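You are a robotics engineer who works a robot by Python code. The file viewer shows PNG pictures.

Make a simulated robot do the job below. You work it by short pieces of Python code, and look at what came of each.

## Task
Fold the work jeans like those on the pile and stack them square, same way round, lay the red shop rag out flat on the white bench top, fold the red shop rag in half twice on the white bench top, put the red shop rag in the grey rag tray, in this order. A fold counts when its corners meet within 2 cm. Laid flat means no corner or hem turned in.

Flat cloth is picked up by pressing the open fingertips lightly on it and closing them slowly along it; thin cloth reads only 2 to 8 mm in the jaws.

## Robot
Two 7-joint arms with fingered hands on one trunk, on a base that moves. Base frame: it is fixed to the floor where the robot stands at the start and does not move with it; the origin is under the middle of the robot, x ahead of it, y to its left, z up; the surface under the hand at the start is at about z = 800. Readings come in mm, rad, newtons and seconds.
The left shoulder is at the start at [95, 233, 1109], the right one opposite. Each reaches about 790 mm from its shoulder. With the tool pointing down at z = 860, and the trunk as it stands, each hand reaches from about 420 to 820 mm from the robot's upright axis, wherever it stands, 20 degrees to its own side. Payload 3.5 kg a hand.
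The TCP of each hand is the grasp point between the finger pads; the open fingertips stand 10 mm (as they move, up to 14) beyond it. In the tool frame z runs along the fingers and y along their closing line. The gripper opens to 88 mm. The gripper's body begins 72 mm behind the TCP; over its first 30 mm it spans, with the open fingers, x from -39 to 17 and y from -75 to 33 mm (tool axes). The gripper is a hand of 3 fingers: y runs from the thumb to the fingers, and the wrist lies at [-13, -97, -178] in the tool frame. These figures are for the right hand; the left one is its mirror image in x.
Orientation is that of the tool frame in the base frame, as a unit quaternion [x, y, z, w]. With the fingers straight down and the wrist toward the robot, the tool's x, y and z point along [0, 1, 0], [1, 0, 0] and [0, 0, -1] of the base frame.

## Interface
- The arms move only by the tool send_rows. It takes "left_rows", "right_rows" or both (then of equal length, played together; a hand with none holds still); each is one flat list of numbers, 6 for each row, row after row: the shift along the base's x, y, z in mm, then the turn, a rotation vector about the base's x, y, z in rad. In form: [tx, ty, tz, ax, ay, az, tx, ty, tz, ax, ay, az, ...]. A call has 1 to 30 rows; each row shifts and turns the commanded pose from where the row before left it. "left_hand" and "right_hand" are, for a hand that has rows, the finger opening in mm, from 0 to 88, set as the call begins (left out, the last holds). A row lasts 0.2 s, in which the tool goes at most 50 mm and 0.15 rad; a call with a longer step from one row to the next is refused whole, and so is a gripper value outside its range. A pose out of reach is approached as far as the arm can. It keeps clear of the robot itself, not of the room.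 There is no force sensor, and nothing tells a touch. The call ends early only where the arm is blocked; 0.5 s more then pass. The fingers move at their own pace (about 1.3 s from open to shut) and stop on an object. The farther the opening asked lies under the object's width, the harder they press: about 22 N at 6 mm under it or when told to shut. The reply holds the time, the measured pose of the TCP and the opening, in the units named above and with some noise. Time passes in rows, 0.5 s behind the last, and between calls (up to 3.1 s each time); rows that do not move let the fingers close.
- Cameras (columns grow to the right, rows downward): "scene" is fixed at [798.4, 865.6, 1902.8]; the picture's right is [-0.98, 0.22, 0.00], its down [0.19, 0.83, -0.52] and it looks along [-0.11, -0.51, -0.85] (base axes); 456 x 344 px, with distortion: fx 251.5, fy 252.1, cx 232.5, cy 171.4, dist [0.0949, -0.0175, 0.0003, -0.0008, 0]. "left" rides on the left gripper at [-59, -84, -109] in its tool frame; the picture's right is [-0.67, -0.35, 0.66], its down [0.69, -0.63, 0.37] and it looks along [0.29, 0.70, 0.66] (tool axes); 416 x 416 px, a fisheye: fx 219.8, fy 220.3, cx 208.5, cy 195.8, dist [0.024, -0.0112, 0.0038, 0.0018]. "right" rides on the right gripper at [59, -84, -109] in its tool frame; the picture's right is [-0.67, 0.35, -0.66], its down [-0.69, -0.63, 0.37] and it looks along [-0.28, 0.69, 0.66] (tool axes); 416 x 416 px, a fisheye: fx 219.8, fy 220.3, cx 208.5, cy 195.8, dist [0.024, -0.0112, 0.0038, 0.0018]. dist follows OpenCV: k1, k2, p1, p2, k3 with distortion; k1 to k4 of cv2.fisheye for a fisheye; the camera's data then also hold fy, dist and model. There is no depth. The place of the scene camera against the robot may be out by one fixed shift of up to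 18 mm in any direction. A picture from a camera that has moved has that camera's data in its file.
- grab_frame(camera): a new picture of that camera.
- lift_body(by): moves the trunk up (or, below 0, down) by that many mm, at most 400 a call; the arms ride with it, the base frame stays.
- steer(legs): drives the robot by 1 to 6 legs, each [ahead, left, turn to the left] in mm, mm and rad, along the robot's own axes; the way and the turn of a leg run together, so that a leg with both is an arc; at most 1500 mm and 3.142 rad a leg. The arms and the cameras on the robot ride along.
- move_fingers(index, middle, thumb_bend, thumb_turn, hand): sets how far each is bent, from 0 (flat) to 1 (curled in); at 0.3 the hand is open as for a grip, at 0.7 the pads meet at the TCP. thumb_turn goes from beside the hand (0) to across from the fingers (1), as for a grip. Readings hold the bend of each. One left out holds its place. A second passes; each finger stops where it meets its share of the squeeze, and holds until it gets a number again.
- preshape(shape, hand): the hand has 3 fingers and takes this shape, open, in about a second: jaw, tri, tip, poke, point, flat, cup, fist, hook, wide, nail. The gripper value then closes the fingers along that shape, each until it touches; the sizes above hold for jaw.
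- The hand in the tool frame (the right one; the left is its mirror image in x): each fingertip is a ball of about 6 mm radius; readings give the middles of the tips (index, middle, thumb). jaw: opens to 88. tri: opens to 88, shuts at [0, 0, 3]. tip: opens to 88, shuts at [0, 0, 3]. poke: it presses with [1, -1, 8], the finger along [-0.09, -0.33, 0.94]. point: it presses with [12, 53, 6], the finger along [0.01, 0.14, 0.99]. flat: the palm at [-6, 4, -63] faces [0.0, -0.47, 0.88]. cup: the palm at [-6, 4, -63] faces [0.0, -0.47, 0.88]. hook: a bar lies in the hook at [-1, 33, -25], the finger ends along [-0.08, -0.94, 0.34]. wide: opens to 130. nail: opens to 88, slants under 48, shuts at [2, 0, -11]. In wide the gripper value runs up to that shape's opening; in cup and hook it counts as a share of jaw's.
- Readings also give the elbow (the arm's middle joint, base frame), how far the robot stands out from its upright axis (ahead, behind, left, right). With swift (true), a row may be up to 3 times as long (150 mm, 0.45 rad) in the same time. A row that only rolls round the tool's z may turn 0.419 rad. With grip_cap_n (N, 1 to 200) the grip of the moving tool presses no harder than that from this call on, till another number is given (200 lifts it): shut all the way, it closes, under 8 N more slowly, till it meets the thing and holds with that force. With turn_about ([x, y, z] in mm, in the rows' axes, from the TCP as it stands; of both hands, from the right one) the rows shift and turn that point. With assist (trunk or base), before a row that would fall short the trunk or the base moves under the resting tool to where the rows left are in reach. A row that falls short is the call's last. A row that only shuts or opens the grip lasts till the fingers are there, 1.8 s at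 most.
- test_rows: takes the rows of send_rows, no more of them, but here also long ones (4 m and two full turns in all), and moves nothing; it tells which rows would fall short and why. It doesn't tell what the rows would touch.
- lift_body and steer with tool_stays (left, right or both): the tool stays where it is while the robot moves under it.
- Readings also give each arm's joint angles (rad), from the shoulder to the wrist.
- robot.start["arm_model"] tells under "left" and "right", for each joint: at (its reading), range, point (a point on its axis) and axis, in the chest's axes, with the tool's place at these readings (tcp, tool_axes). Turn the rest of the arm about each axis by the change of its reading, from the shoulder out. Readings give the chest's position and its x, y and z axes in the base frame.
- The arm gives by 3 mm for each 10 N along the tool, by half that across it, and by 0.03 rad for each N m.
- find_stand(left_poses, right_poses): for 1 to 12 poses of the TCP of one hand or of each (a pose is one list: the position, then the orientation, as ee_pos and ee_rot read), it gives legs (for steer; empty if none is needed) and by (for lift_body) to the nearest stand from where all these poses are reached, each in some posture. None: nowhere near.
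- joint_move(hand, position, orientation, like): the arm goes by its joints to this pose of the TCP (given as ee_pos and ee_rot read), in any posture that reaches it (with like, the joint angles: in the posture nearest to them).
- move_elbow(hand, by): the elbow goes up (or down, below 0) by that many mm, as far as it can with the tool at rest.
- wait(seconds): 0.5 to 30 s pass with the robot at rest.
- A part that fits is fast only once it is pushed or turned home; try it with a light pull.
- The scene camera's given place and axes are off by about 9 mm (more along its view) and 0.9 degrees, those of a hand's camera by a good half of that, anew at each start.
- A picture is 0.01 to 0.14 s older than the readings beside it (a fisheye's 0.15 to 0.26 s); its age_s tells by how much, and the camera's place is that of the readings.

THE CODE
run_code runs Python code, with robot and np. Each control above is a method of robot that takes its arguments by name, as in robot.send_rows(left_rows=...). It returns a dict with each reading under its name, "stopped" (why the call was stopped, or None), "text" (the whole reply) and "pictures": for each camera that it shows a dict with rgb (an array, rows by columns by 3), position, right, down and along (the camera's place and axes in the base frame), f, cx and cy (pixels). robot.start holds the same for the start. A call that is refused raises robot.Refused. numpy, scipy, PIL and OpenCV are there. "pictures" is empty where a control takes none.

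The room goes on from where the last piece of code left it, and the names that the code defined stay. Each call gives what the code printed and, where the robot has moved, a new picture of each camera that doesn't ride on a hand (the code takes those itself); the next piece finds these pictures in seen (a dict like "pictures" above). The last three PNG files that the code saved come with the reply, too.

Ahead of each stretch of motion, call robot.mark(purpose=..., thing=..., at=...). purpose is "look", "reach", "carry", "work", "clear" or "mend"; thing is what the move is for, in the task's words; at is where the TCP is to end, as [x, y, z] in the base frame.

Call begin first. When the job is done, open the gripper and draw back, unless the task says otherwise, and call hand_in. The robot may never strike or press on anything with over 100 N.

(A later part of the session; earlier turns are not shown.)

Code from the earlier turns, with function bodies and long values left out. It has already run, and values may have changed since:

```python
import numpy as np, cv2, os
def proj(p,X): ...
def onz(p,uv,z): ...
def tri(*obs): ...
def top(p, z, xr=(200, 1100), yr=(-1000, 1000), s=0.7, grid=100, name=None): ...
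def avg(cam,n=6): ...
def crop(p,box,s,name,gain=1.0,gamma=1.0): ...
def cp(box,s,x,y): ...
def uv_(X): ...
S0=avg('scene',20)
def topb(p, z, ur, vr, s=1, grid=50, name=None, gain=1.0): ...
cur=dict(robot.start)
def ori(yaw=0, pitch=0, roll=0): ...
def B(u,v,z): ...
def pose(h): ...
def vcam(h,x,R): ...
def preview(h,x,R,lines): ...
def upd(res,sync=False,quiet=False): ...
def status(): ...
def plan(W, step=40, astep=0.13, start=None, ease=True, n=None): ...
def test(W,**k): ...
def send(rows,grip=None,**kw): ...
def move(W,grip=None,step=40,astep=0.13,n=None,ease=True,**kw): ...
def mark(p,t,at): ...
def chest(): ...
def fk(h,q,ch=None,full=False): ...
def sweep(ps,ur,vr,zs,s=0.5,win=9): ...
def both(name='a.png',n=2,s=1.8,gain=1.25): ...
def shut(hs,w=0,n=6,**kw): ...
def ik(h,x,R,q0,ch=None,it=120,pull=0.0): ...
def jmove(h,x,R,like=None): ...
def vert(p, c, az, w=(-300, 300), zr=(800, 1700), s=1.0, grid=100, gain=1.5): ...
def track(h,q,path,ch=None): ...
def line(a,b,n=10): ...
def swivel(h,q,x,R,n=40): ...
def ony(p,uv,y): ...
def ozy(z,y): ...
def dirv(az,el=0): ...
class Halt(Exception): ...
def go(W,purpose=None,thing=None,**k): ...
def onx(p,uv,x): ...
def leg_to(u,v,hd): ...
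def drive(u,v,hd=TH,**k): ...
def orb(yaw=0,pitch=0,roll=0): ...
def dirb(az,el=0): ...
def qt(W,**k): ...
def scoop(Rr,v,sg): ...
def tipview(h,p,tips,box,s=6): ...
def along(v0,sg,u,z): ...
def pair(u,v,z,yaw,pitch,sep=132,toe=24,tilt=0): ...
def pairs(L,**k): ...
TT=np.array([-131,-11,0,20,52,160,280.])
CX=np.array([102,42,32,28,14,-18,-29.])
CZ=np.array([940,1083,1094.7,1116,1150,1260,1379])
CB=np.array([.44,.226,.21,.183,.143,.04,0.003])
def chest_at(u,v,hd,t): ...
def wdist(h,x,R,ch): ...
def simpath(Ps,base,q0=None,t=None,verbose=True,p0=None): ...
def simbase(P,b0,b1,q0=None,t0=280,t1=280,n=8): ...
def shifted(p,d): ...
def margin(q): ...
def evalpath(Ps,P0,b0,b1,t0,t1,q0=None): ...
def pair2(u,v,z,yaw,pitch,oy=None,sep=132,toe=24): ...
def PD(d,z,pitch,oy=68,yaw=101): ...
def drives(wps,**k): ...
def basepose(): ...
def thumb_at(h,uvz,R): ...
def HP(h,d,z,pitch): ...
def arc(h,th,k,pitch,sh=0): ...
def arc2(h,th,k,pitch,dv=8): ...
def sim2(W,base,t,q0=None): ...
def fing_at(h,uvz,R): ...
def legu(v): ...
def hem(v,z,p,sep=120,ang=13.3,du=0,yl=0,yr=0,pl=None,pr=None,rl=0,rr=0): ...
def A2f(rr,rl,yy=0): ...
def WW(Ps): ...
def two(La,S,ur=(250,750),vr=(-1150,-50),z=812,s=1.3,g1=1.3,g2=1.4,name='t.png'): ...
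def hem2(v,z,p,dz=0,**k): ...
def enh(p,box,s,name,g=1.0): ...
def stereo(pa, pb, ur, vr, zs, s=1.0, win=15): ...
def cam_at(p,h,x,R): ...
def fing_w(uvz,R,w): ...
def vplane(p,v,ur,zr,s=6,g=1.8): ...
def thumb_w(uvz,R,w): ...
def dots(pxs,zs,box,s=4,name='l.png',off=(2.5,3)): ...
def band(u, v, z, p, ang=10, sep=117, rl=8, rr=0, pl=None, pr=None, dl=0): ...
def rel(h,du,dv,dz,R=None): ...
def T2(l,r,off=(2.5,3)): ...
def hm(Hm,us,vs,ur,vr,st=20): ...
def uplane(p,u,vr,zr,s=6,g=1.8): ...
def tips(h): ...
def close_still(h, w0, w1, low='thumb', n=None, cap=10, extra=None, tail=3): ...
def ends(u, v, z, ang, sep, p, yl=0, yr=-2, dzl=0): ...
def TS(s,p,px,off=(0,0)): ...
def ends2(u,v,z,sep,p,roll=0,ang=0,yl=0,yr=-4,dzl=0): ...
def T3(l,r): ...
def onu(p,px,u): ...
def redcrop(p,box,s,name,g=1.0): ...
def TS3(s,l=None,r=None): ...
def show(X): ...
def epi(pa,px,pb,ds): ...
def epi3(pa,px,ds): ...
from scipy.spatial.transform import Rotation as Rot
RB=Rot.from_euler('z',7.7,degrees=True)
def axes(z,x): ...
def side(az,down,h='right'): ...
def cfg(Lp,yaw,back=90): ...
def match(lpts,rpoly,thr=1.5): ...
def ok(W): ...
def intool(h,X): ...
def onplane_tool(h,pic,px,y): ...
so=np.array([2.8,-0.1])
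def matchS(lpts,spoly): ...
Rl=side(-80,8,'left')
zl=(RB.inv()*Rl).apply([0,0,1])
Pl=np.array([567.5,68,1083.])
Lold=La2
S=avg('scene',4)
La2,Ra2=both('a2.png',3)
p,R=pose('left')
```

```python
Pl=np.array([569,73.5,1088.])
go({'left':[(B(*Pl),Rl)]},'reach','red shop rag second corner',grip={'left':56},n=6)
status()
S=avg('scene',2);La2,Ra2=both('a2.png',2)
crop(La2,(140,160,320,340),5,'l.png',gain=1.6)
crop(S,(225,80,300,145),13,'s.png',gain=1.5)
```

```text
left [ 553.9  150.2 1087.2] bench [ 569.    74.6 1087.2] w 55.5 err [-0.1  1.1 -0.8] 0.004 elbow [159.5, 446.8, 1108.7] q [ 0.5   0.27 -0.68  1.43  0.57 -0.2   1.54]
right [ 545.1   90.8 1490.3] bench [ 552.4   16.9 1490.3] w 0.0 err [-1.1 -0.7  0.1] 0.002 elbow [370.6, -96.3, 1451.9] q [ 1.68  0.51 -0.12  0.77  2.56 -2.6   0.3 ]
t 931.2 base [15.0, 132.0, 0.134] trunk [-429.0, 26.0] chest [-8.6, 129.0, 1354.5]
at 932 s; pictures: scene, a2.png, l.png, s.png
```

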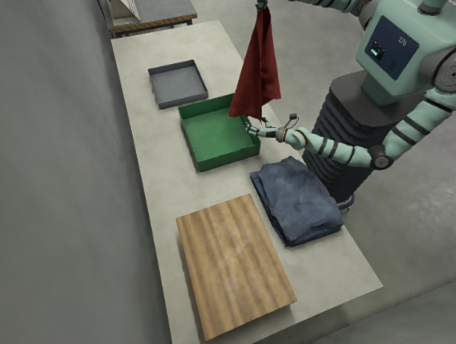

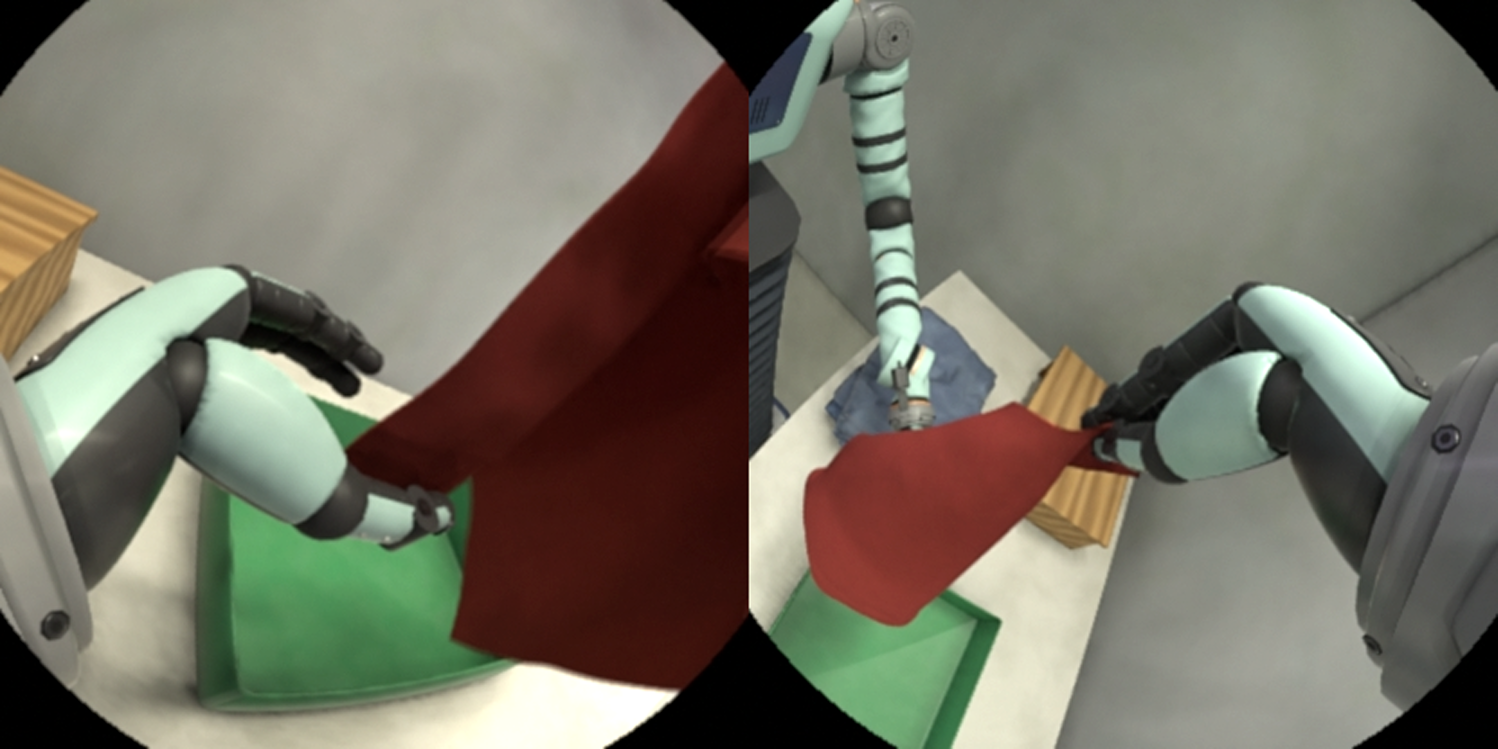

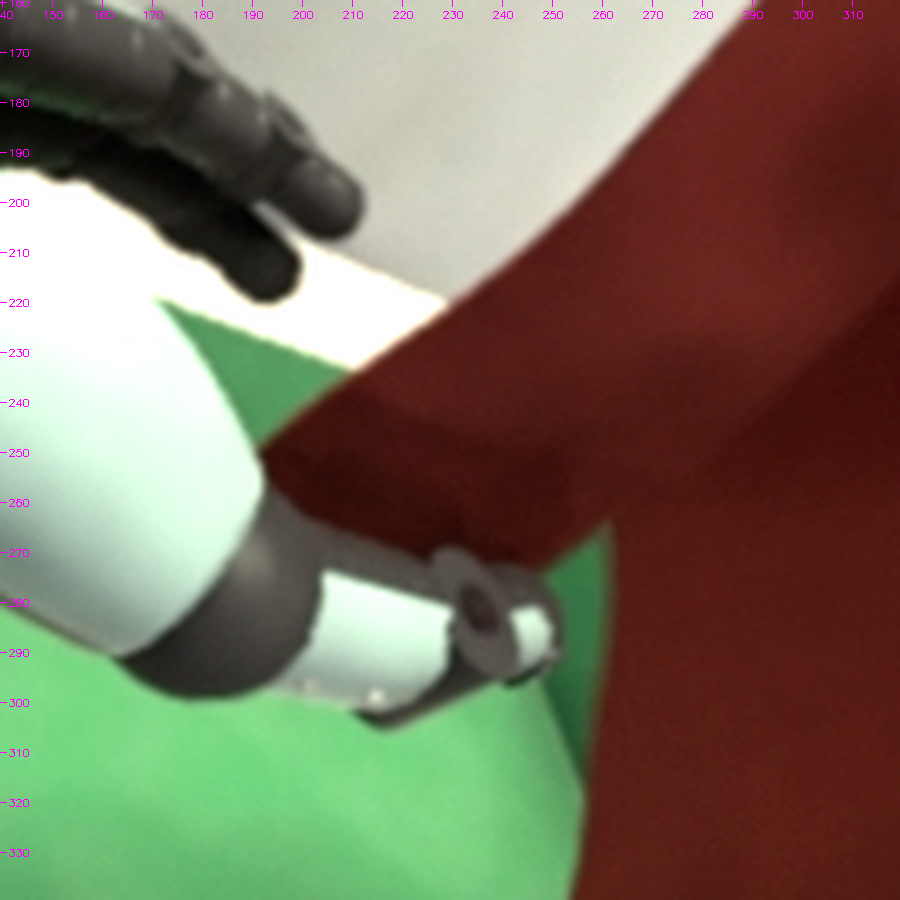

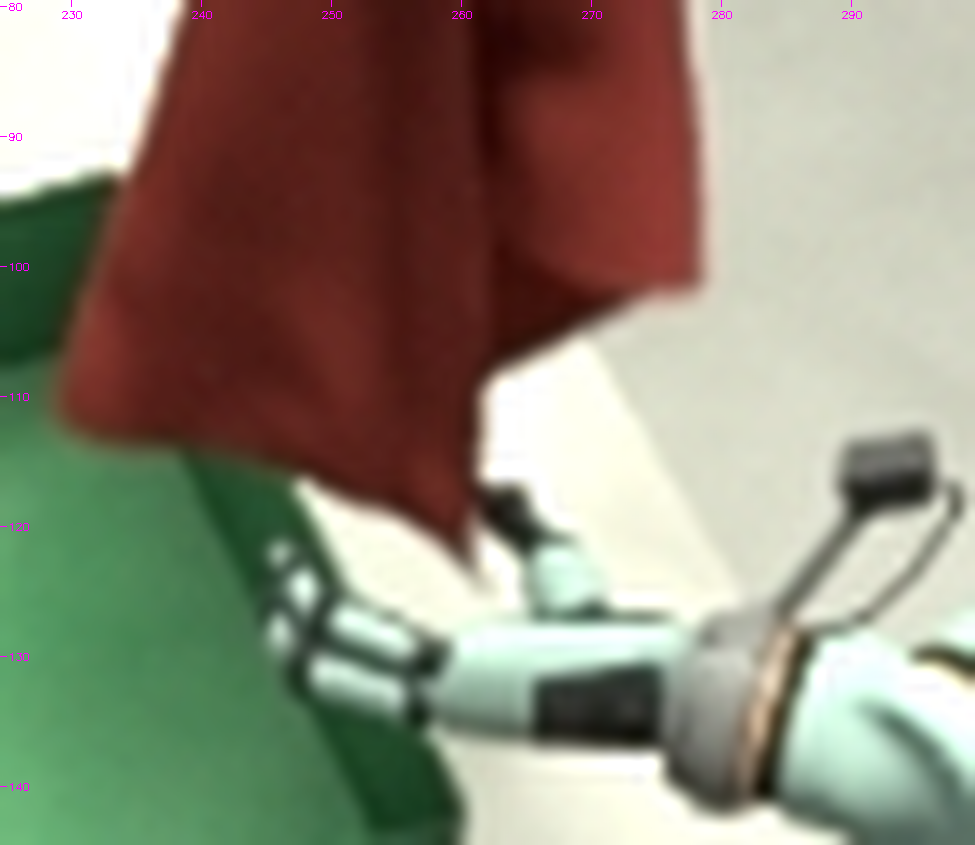

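```python
print('X',[ (np.round(intool('left',B(*min((TS3(tuple(r),l,None) for r in np.linspace((261.3,124.3),(262,85),60)),key=lambda a:a[1][0])[0])))) for l in [(191,249),(210,234),(229,220),(260,193)]])
for px in [(191,249),(210,234),(229,220)]: print(px,[np.round(onplane_tool('left',La2,px,y)) for y in (-24,-16,-8,0)])
S=avg('scene',2);La2,Ra2=both('a2.png',2)
crop(La2,(140,160,320,340),5,'l.png',gain=1.6)
crop(S,(225,80,300,145),13,'s.png',gain=1.5)
```

```text
X [array([  2., -18., -27.]), array([-13., -19., -26.]), array([-26., -20., -25.]), array([-47., -20., -24.])]
(191, 249) [array([ -4., -24., -34.]), array([  3., -16., -24.]), array([ 10.,  -8., -14.]), array([17.,  0., -5.])]
(210, 234) [array([-17., -24., -32.]), array([-11., -16., -22.]), array([ -6.,  -8., -12.]), array([-0.,  0., -3.])]
(229, 220) [array([-28., -24., -30.]), array([-24., -16., -20.]), array([-20.,  -8., -10.]), array([-16.,   0.,   0.])]
at 933 s; pictures: a2.png, l.png, s.png
```

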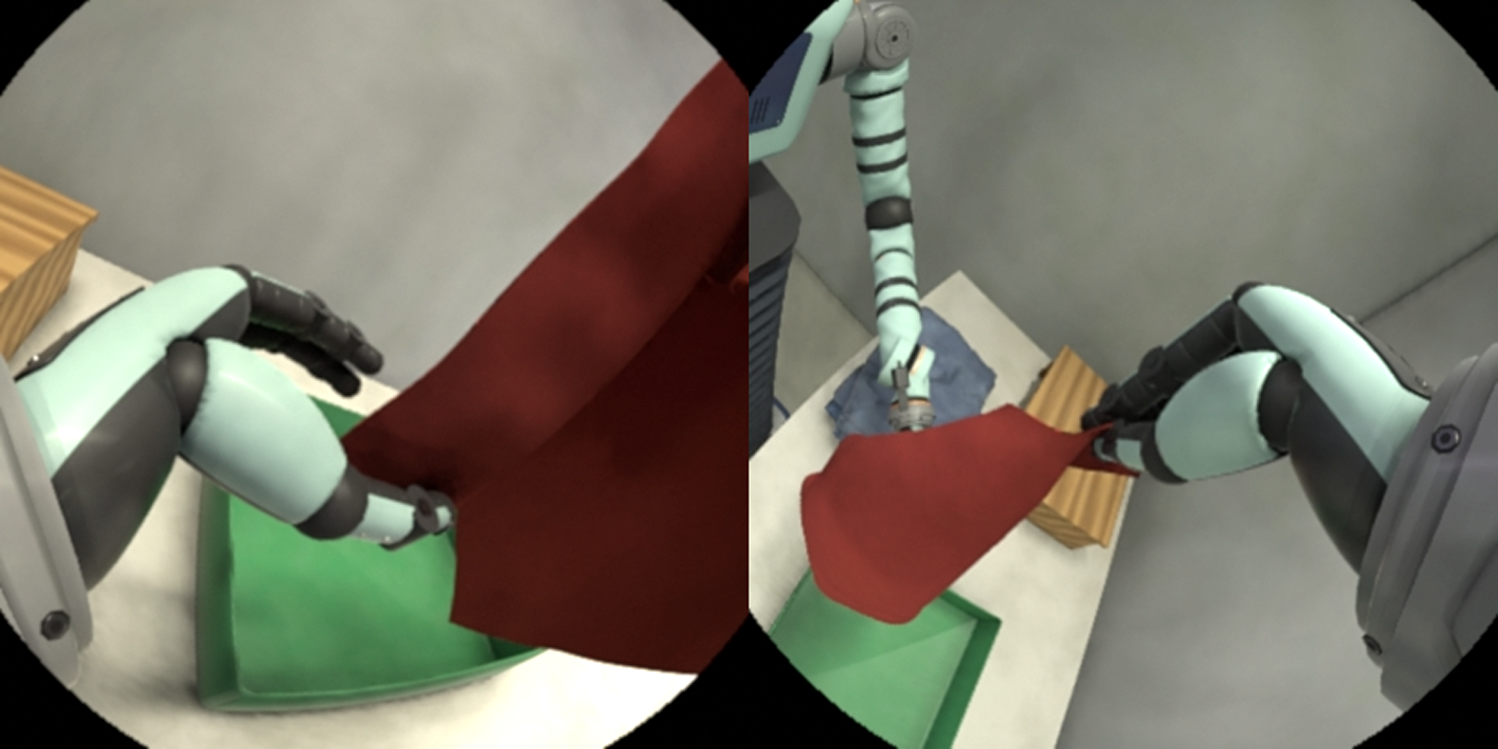

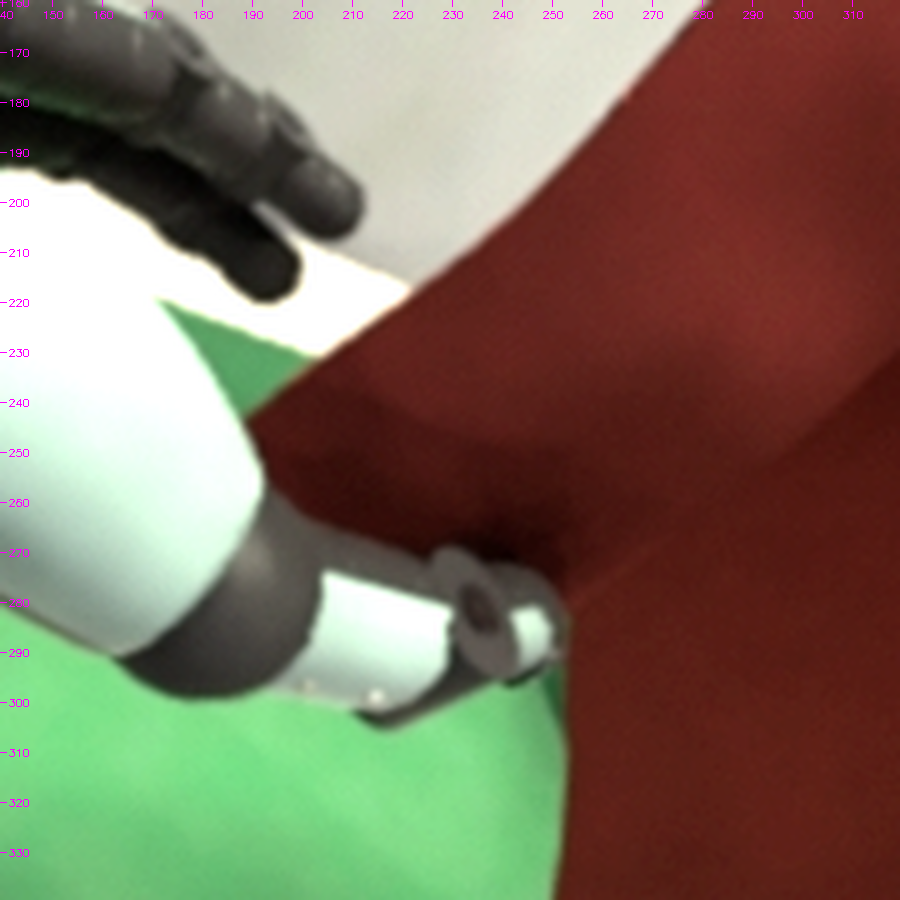

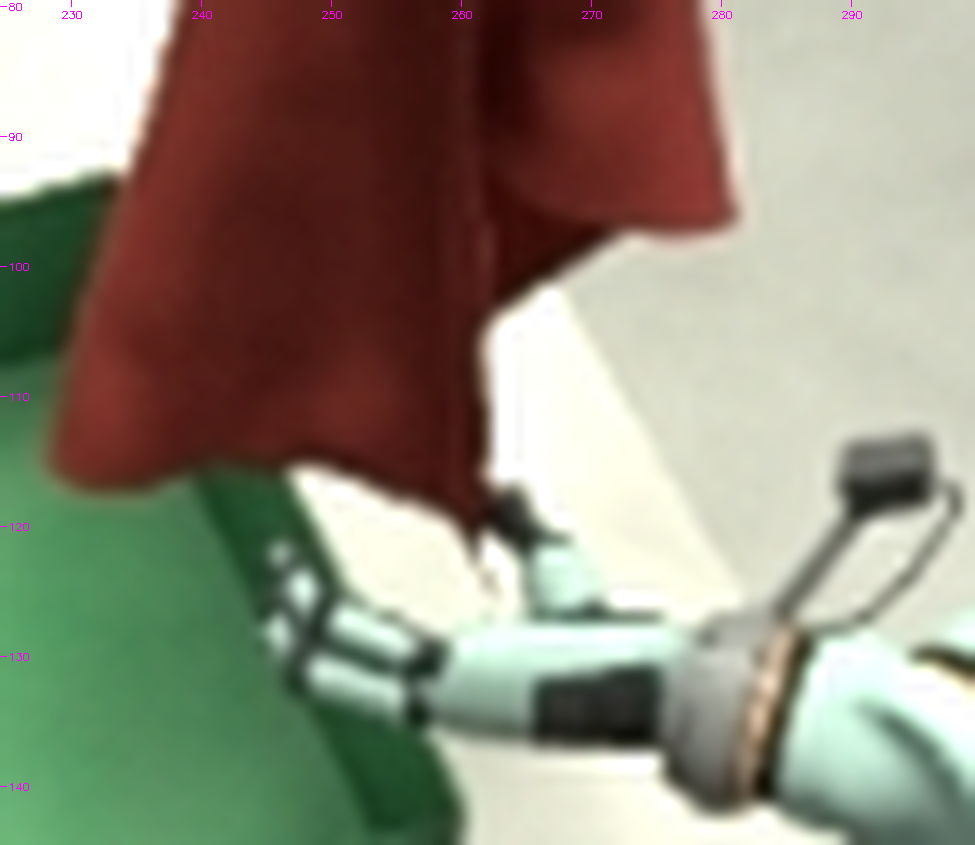

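```python
mark('reach','red shop rag second corner',B(*Pl))
send({'left':np.zeros((6,6))},grip={'left':0},grip_cap_n=16)
status()
S=avg('scene',2);La2,Ra2=both('a2.png',2)
crop(La2,(140,160,320,340),5,'l.png',gain=1.6)
crop(S,(225,80,300,145),13,'s.png',gain=1.5)
```

```text
left [ 554.5  149.9 1087. ] bench [ 569.6   74.3 1087. ] w 0.1 err [ 0.5  0.8 -1. ] 0.004 elbow [164.0, 445.1, 1108.6] q [ 0.51  0.27 -0.69  1.42  0.57 -0.19  1.54]
right [ 545.1   90.9 1490.2] bench [ 552.4   17.  1490.2] w 0.0 err [-1.1 -0.6  0. ] 0.002 elbow [370.6, -96.3, 1451.9] q [ 1.68  0.51 -0.12  0.77  2.56 -2.6   0.3 ]
t 936.1 base [15.0, 132.0, 0.134] trunk [-429.0, 26.0] chest [-8.6, 129.1, 1354.5]
at 937 s; pictures: scene, a2.png, l.png, s.png
```

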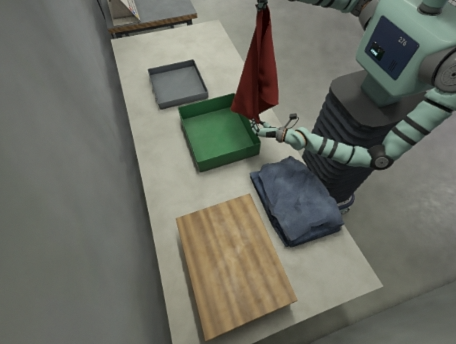

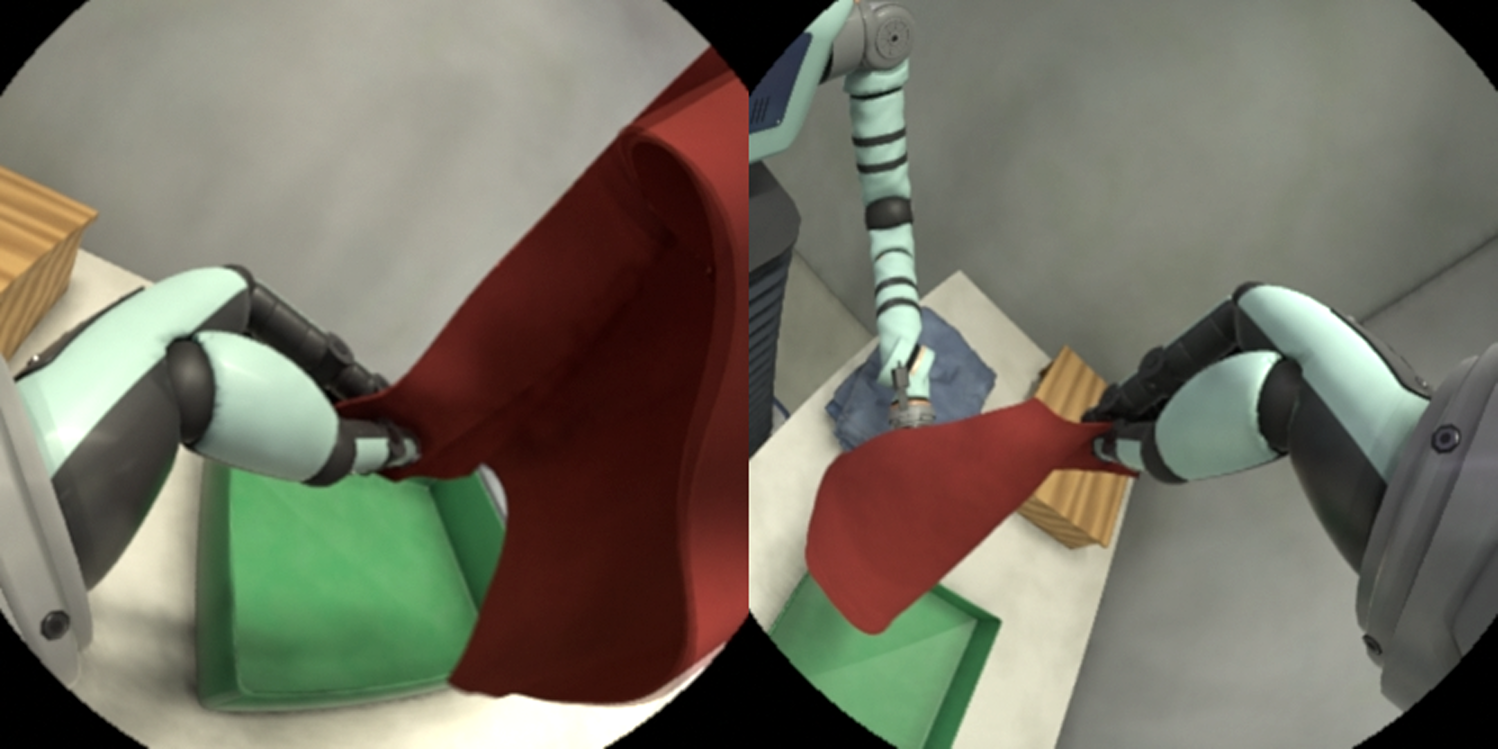

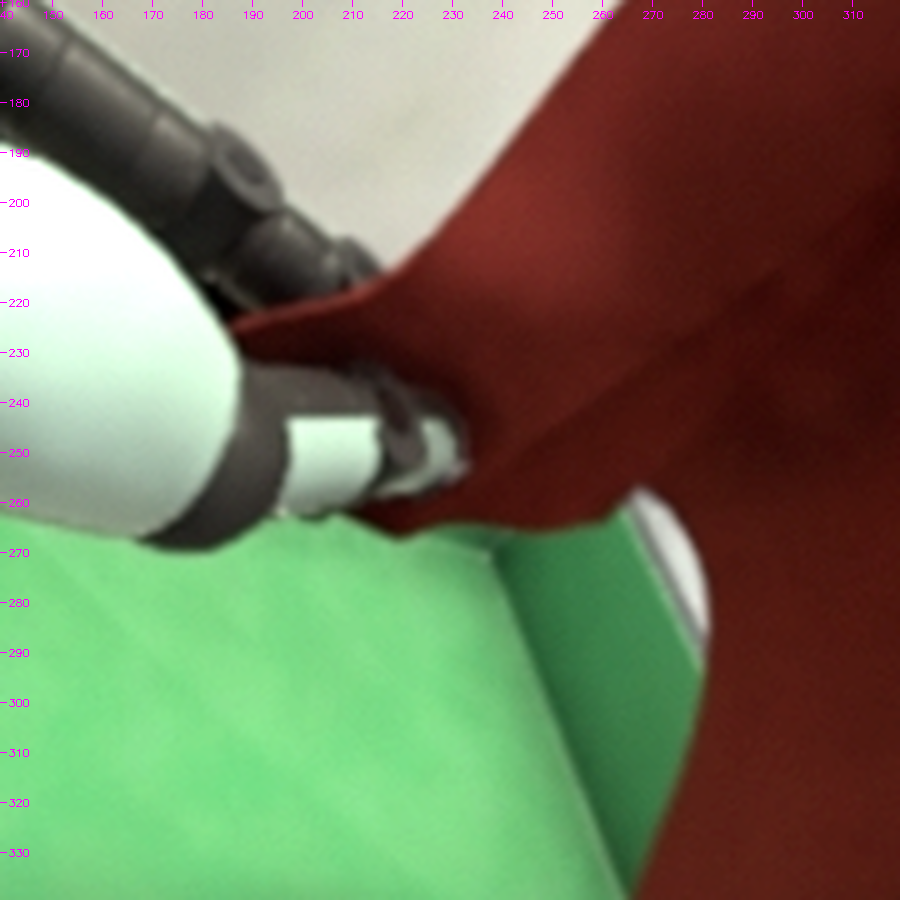

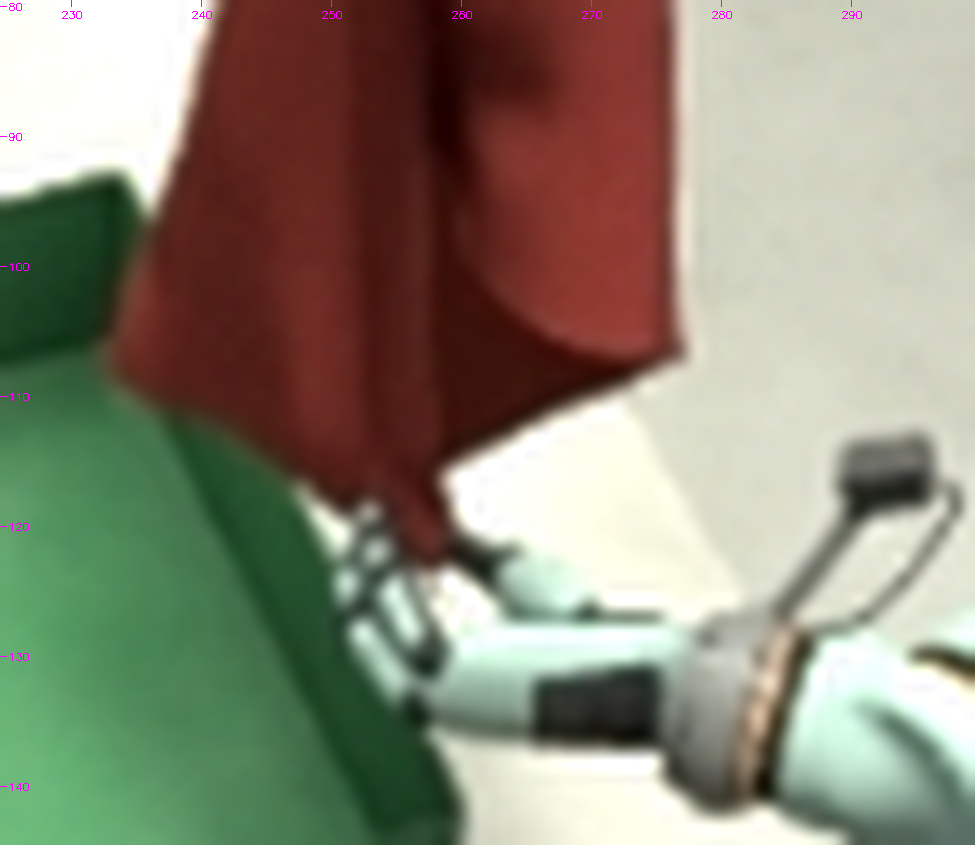

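```python
W={'left':[(B(560,225,1225),orb(0,5,-45)),(B(540,325,1380),orb(0,5,-8))],'right':[(B(548,-15,1485),orb(85,12,0)),(B(540,-70,1380),orb(80,15,0))]}
print(qt(W))
mark('work','red shop rag',B(540,325,1380))
go(W,n=16)
robot.wait(seconds=1.5)
status()
S=avg('scene',2);La2,Ra2=both('a2.png',2)
crop(S,(220,10,330,190),6,'s.png',gain=1.6)
```

```text
every row is in reach
left [ 492.1  396.7 1382. ] bench [ 540.8  327.2 1382. ] w 0.1 err [0.5 2.3 2. ] 0.009 elbow [186.8, 611.6, 1439.3] q [ 1.49  1.22 -0.88  1.85  1.85 -1.71  1.56]
right [5.4390e+02 6.0000e-01 1.3814e+03] bench [ 539.1  -72.3 1381.4] w 0.0 err [-0.6 -2.4  1.4] 0.006 elbow [361.7, -198.2, 1316.4] q [ 1.16  0.68 -0.    1.33  2.48 -2.36  0.25]
t 941.5 base [15.0, 132.0, 0.134] trunk [-429.0, 26.0] chest [-7.7, 128.4, 1354.2]
at 944 s; pictures: scene, a2.png, s.png
```

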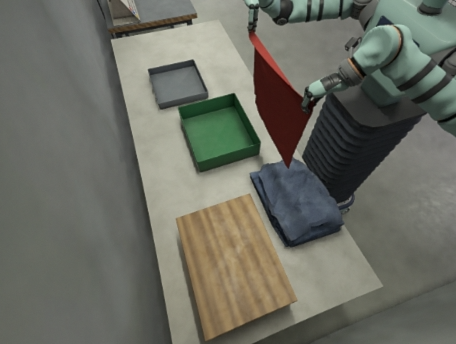

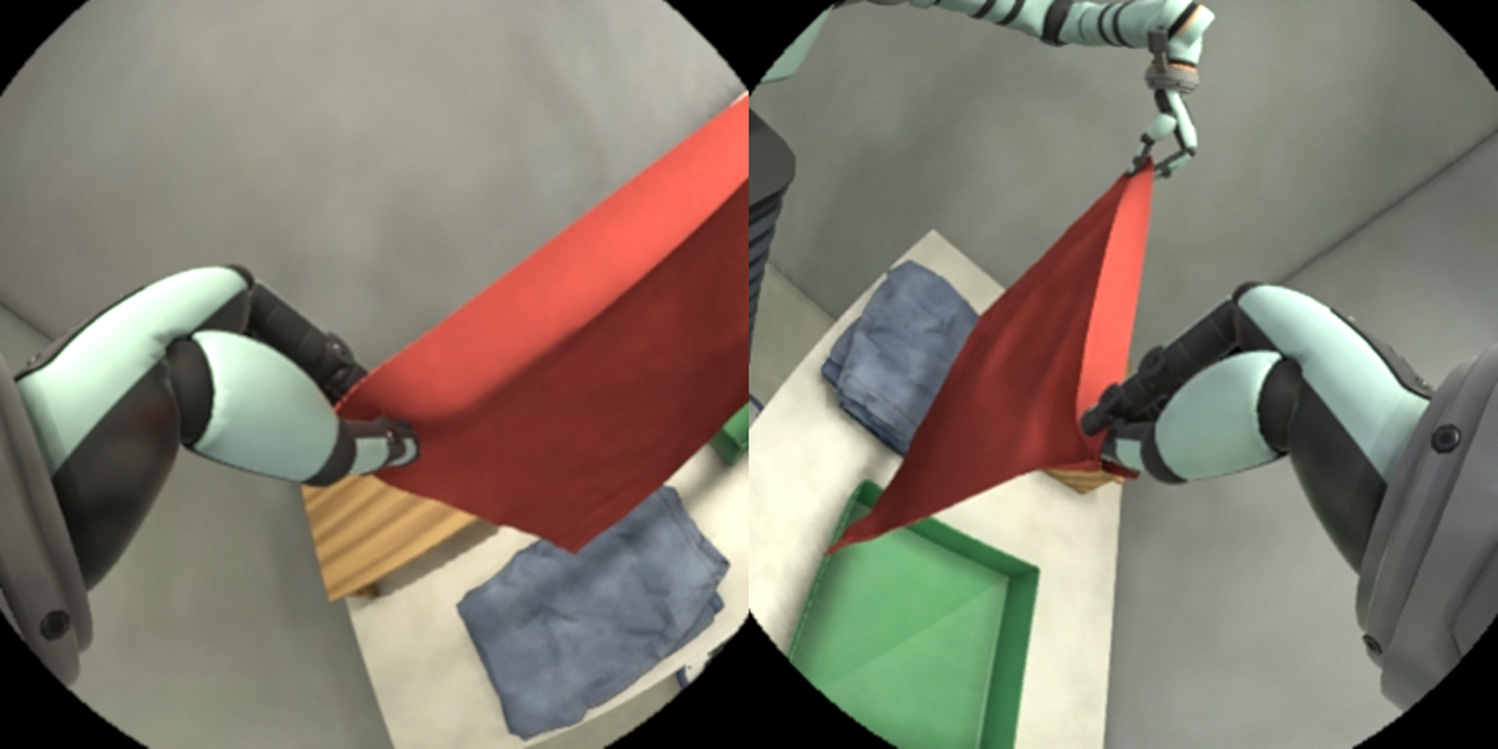

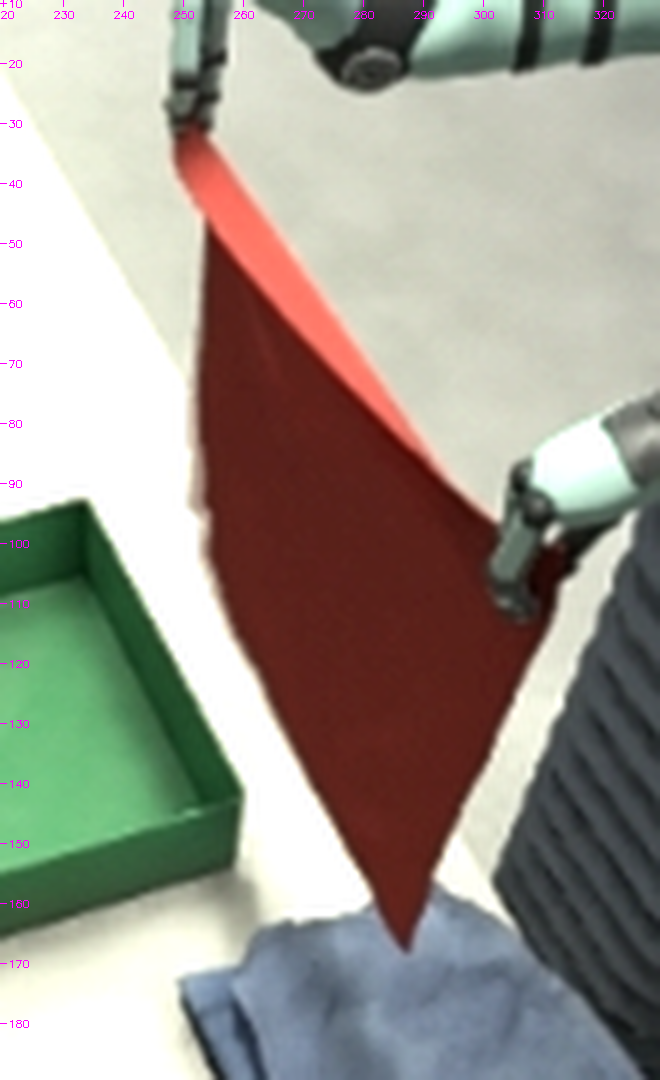

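```python
S=avg('scene',4);La2,Ra2=both('a2.png',3)
crop(Ra2,(20,70,250,330),4,'r.png',gain=1.5)
crop(S,(100,10,240,120),8,'s.png',gain=1.2)
```

```text
at 944 s; pictures: a2.png, r.png, s.png
```

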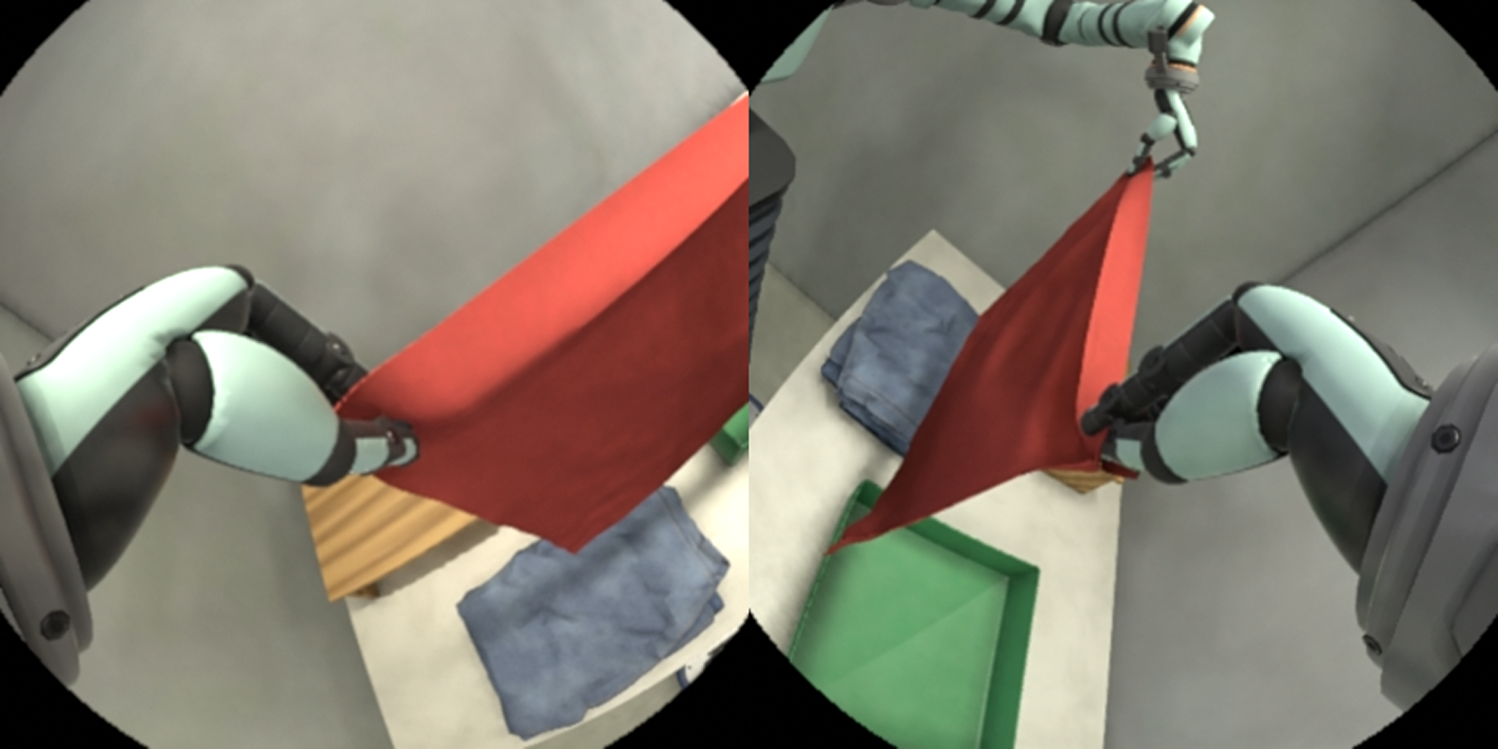

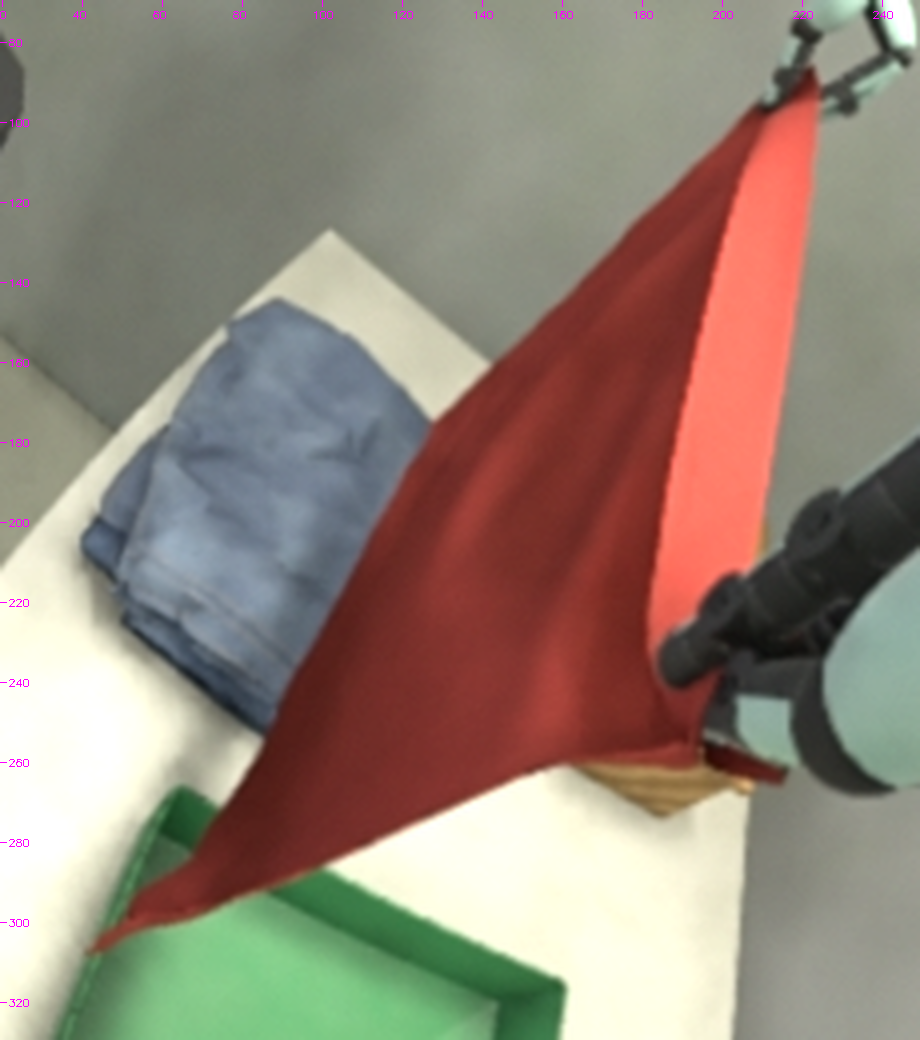

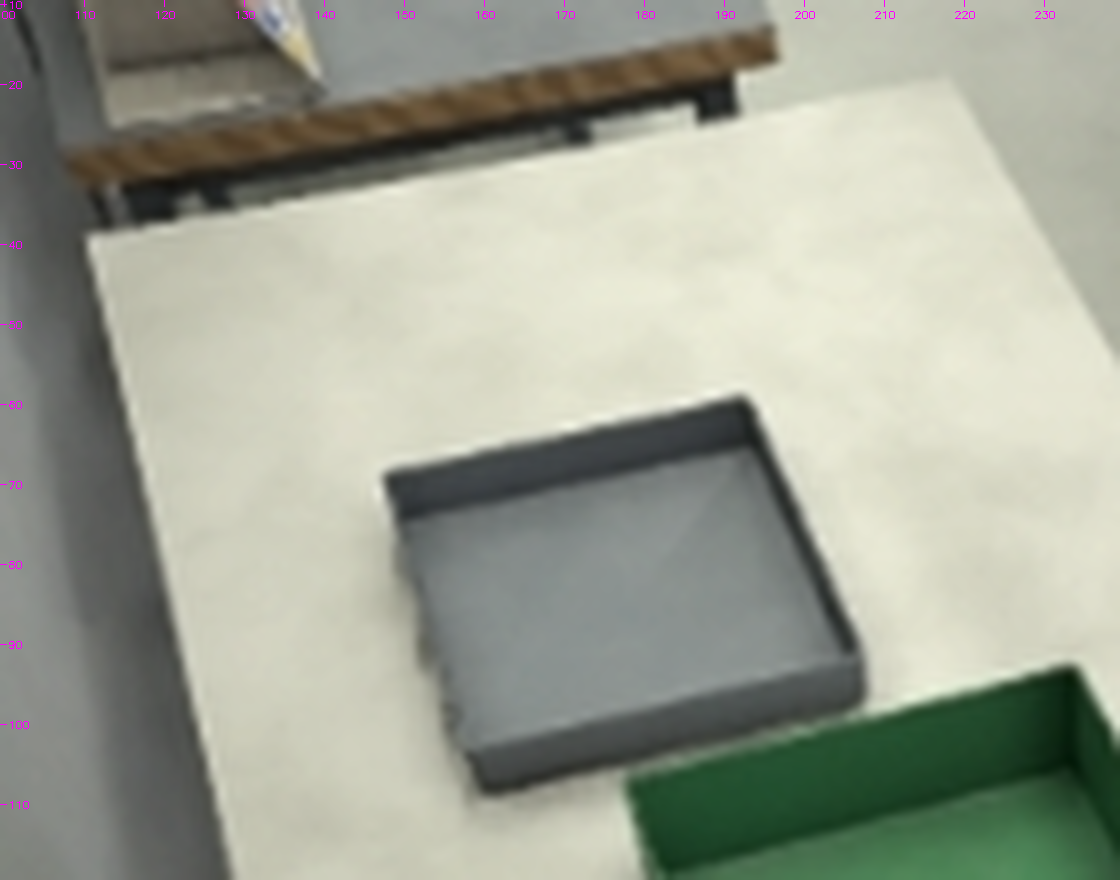

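```python
print('BL',T3((320,307),(127.5,175.5)),TS3((287.3,168.5),(320,307),(127.5,175.5)))
for s in [(253,100),(253.5,103),(254,107),(255,110),(252,95)]: print('BR',s,TS3(s,None,(41.5,307.5)))
o=np.array([1.8,-1.5])
for nm,px,z in [('tray NR',(192.8,58.7),865),('tray FR',(147.3,68.3),865),('tray NL',(207.5,91),865),('tray FL',(157.5,103),865),('tray NL bot',(207.5,97.5),800),('tray FL bot',(160,109),800),('tray in NR',(193.5,65),803),('bench NR',(217.5,19),800),('bench FR',(110.3,38.7),800),('bin NR',(234,92.5),900),('bin FR',(177.6,106.5),900)]:
    print(nm,np.round(uv_(onz(S,np.array(px)-o,z))))
```

```text
BL (array([ 521.,  320., 1053.]), [3.2, 3.2]) (array([ 523.,  322., 1048.]), [3.6, 5.0, 3.2])
BR (253, 100) (array([ 499.,  -93., 1034.]), [4.0, 4.0])
BR (253.5, 103) (array([ 498.,  -89., 1018.]), [2.3, 2.3])
BR (254, 107) (array([498., -84., 996.]), [0.4, 0.4])
BR (255, 110) (array([497., -80., 980.]), [2.6, 2.6])
BR (252, 95) (array([ 500.,  -99., 1059.]), [7.2, 7.2])
tray NR [ 647. -719.  865.]
tray FR [ 937. -720.  865.]
tray NL [ 647. -406.  865.]
tray FL [ 941. -408.  865.]
tray NL bot [ 647. -425.  800.]
tray FL bot [ 940. -428.  800.]
tray in NR [ 645. -742.  803.]
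bench NR [  322. -1199.   800.]
bench FR [ 1120. -1203.   800.]
bin NR [ 518. -304.  900.]
bin FR [ 844. -307.  900.]
at 944 s; pictures: none, as the robot has not moved
```

```python
print(TT,CX,CZ,CB)
def seq(steps,q0=None,verbose=True):
    q={h:np.array(cur[h+'_joint angles']) for h in('left','right')} if q0 is None else dict(q0)
    for b,t,P in steps:
        ch=chest_at(*b,t)
        for h in P:
            x,Rm=fk(h,q[h],ch); p=(x,Rot.from_matrix(Rm))
            q[h],e,a=track(h,q[h],line(p,P[h]),ch)
            if verbose: print(b,t,h[0],uv_(P[h][0]).round(),q[h].round(2),'e',round(e),round(a,2),'wd',round(wdist(h,*P[h],ch)),'elb',uv_(fk(h,q[h],ch,True)[2][3]).round())
    return q
vc=-972
def lay(u,z,pl,yr,pr,sep=402,v=vc): return {'left':(B(u,v+sep/2,z),orb(0,pl,-5)),'right':(B(u,v-sep/2,z),orb(yr,pr,0))}
for bu,t in [(-60,65),(-60,165)]:
    seq([((bu,vc,0),t,lay(400,1190,-10,80,15)),((bu,vc,0),t,lay(290,1060,-25,80,15)),((bu,vc,0),t,lay(420,880,-15,80,15)),((15,vc,0),t,lay(560,840,0,75,15)),((15,vc,0),t,lay(660,816,0,70,15))])
    print()
```

```text
[-131.  -11.    0.   20.   52.  160.  280.] [102.  42.  32.  28.  14. -18. -29.] [ 940.  1083.  1094.7 1116.  1150.  1260.  1379. ] [0.44  0.226 0.21  0.183 0.143 0.04  0.003]
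(-60, -972, 0) 65 l [ 400. -771. 1190.] [ 1.72  1.33 -0.93  1.92  2.28 -1.98  1.7 ] e 0 0.0 wd 382 elb [ 193. -518. 1271.]
(-60, -972, 0) 65 r [  400. -1173.  1190.] [ 1.12  0.84  0.05  1.7   2.6  -2.26  0.43] e 0 0.0 wd 424 elb [  243. -1384.  1099.]
(-60, -972, 0) 65 l [ 290. -771. 1060.] [ 1.46  1.48 -0.98  2.34  2.27 -1.78  1.79] e 0 0.0 wd 280 elb [ 156. -481. 1236.]
(-60, -972, 0) 65 r [  290. -1173.  1060.] [ 0.55  0.72  0.26  2.26  2.51 -2.19  0.43] e 0 0.0 wd 292 elb [  139. -1401.   972.]
(-60, -972, 0) 65 l [ 420. -771.  880.] [ 1.05  1.12 -1.05  1.94  1.45 -1.44  1.52] e 0 0.0 wd 380 elb [ 201. -513. 1107.]
(-60, -972, 0) 65 r [  420. -1173.   880.] [ 0.57  0.21  0.32  1.63  1.99 -2.41 -0.21] e 0 0.0 wd 443 elb [  152. -1266.   906.]
(15, -972, 0) 65 l [ 560. -771.  840.] [ 0.95  0.99 -1.04  1.79  1.   -1.22  1.5 ] e 0 0.0 wd 415 elb [ 276. -530. 1064.]
(15, -972, 0) 65 r [  560. -1173.   840.] [ 0.73  0.12  0.48  1.3   1.61 -2.23 -0.55] e 0 0.0 wd 506 elb [  266. -1232.   928.]
(15, -972, 0) 65 l [ 660. -771.  816.] [ 1.09  0.75 -1.07  1.23  1.08 -0.99  1.14] e 0 0.0 wd 517 elb [ 324. -596. 1055.]
(15, -972, 0) 65 r [  660. -1173.   816.] [ 1.17  0.32  0.52  0.31  1.26 -1.59 -1.17] e 0 0.0 wd 594 elb [  354. -1257.  1047.]

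(-60, -972, 0) 165 l [ 400. -771. 1190.] [ 1.39  1.25 -0.97  1.98  1.95 -1.74  1.61] e 0 0.0 wd 369 elb [ 174. -511. 1322.]
(-60, -972, 0) 165 r [  400. -1173.  1190.] [ 0.83  0.62  0.09  1.69  2.39 -2.29  0.23] e 0 0.0 wd 428 elb [  197. -1356.  1127.]
(-60, -972, 0) 165 l [ 290. -771. 1060.] [ 1.12  1.31 -1.07  2.27  1.86 -1.63  1.71] e 0 0.0 wd 301 elb [ 146. -486. 1277.]
(-60, -972, 0) 165 r [  290. -1173.  1060.] [ 0.3   0.46  0.19  2.13  2.27 -2.29  0.14] e 0 0.0 wd 331 elb [   68. -1344.  1013.]
(-60, -972, 0) 165 l [ 420. -771.  880.] [ 0.85  0.89 -1.12  1.63  1.22 -1.23  1.34] e 0 0.0 wd 450 elb [ 176. -545. 1150.]
(-60, -972, 0) 165 r [  420. -1173.   880.] [ 0.54  0.06  0.47  1.24  1.57 -2.21 -0.76] e 0 0.0 wd 517 elb [  134. -1228.  1014.]
(15, -972, 0) 165 l [ 560. -771.  840.] [ 0.79  0.75 -1.09  1.39  0.79 -0.94  1.32] e 0 0.0 wd 494 elb [ 251. -575. 1113.]
(15, -972, 0) 165 r [  560. -1173.   840.] [ 0.77  0.17  0.52  0.67  1.31 -1.76 -1.17] e 0 0.0 wd 581 elb [  268. -1245.  1065.]
(15, -972, 0) 165 l [ 660. -771.  816.] [ 1.03  0.36 -1.12  0.46  1.21 -0.57  0.6 ] e 0 0.0 wd 591 elb [ 310. -701. 1122.]
(15, -972, 0) 165 r [  660. -1173.   816.] [ 0.98  0.14  1.06  0.4   0.69 -1.5  -1.36] e 62 0.09 wd 667 elb [  302. -1236.  1106.]
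at 944 s; pictures: none, as the robot has not moved
```

```python
for px in [(347,0),(365,17),(380,28),(400,45),(430,68),(455,88)]:
    print(px,np.round(uv_(onz(S0,px,0))))
crop(S0,(200,0,456,200),4,'s.png',gain=1.2)
print([l for l in cur if 'stands' in l],cur['stands out'])
```

```text
(347, 0) [-1963. -2397.     0.]
(365, 17) [-1948. -1949.     0.]
(380, 28) [-1973. -1669.     0.]
(400, 45) [-1972. -1289.     0.]
(430, 68) [-1992.  -826.     0.]
(455, 88) [-1993.  -480.     0.]
['stands out'] [544.0, 251.0, 519.0, 440.0]
at 944 s; pictures: s.png
```

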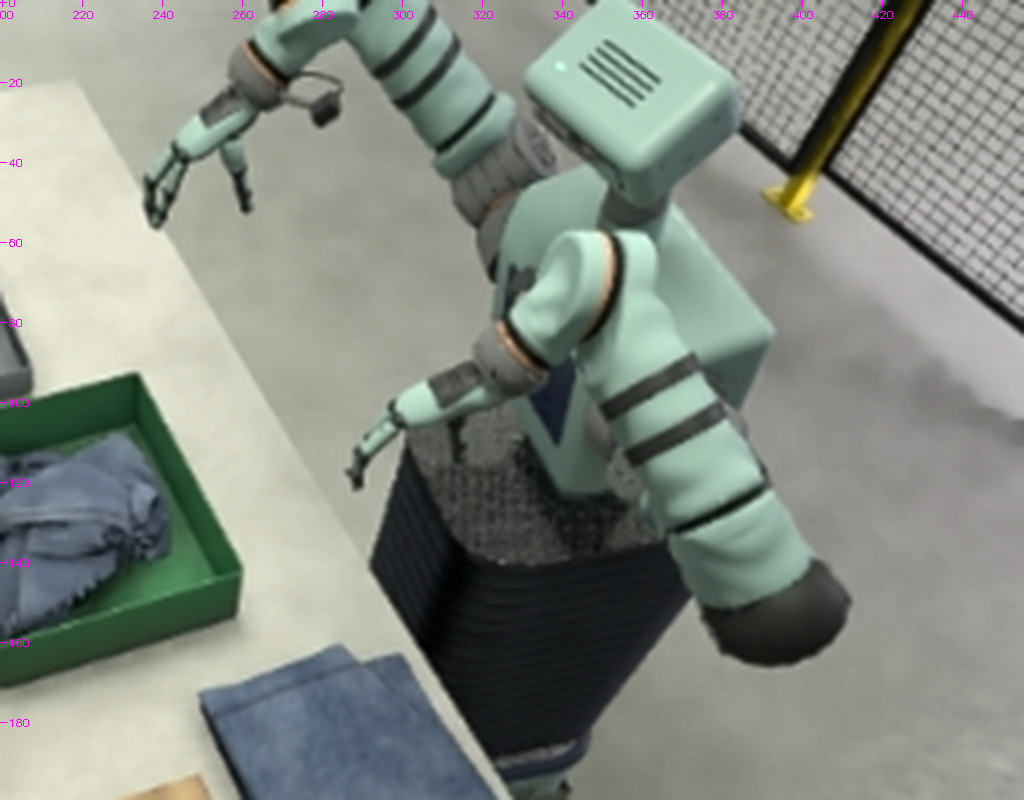

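```python
mark('carry','red shop rag',B(417,-774,1190))
drives([(-90,-972,0)])
upd(robot.lift_body(by=-190),sync=True)
status()
S=avg('scene',2);La2,Ra2=both('a2.png',2)
```

```text
base at [ -80. -968.] hd 0.5 []
left [ 518.8 -701.7 1193.8] bench [ 420.1 -764.9 1193.8] w 0.1 err [0. 0. 0.] 0.0 elbow [222.0, -476.6, 1265.2] q [ 1.71  1.37 -0.97  1.99  1.93 -1.68  1.64]
right [  573.8 -1096.1  1191.8] bench [  421.8 -1163.1  1191.8] w 0.0 err [0. 0. 0.] 0.0 elbow [392.6, -1370.2, 1164.4] q [ 1.27  1.1  -0.38  1.52  2.62 -1.84 -0.01]
t 952.4 base [50.3, -969.3, 0.143] trunk [-238.0, 216.0] chest [60.1, -968.2, 1160.6]
at 953 s; pictures: scene, a2.png
```

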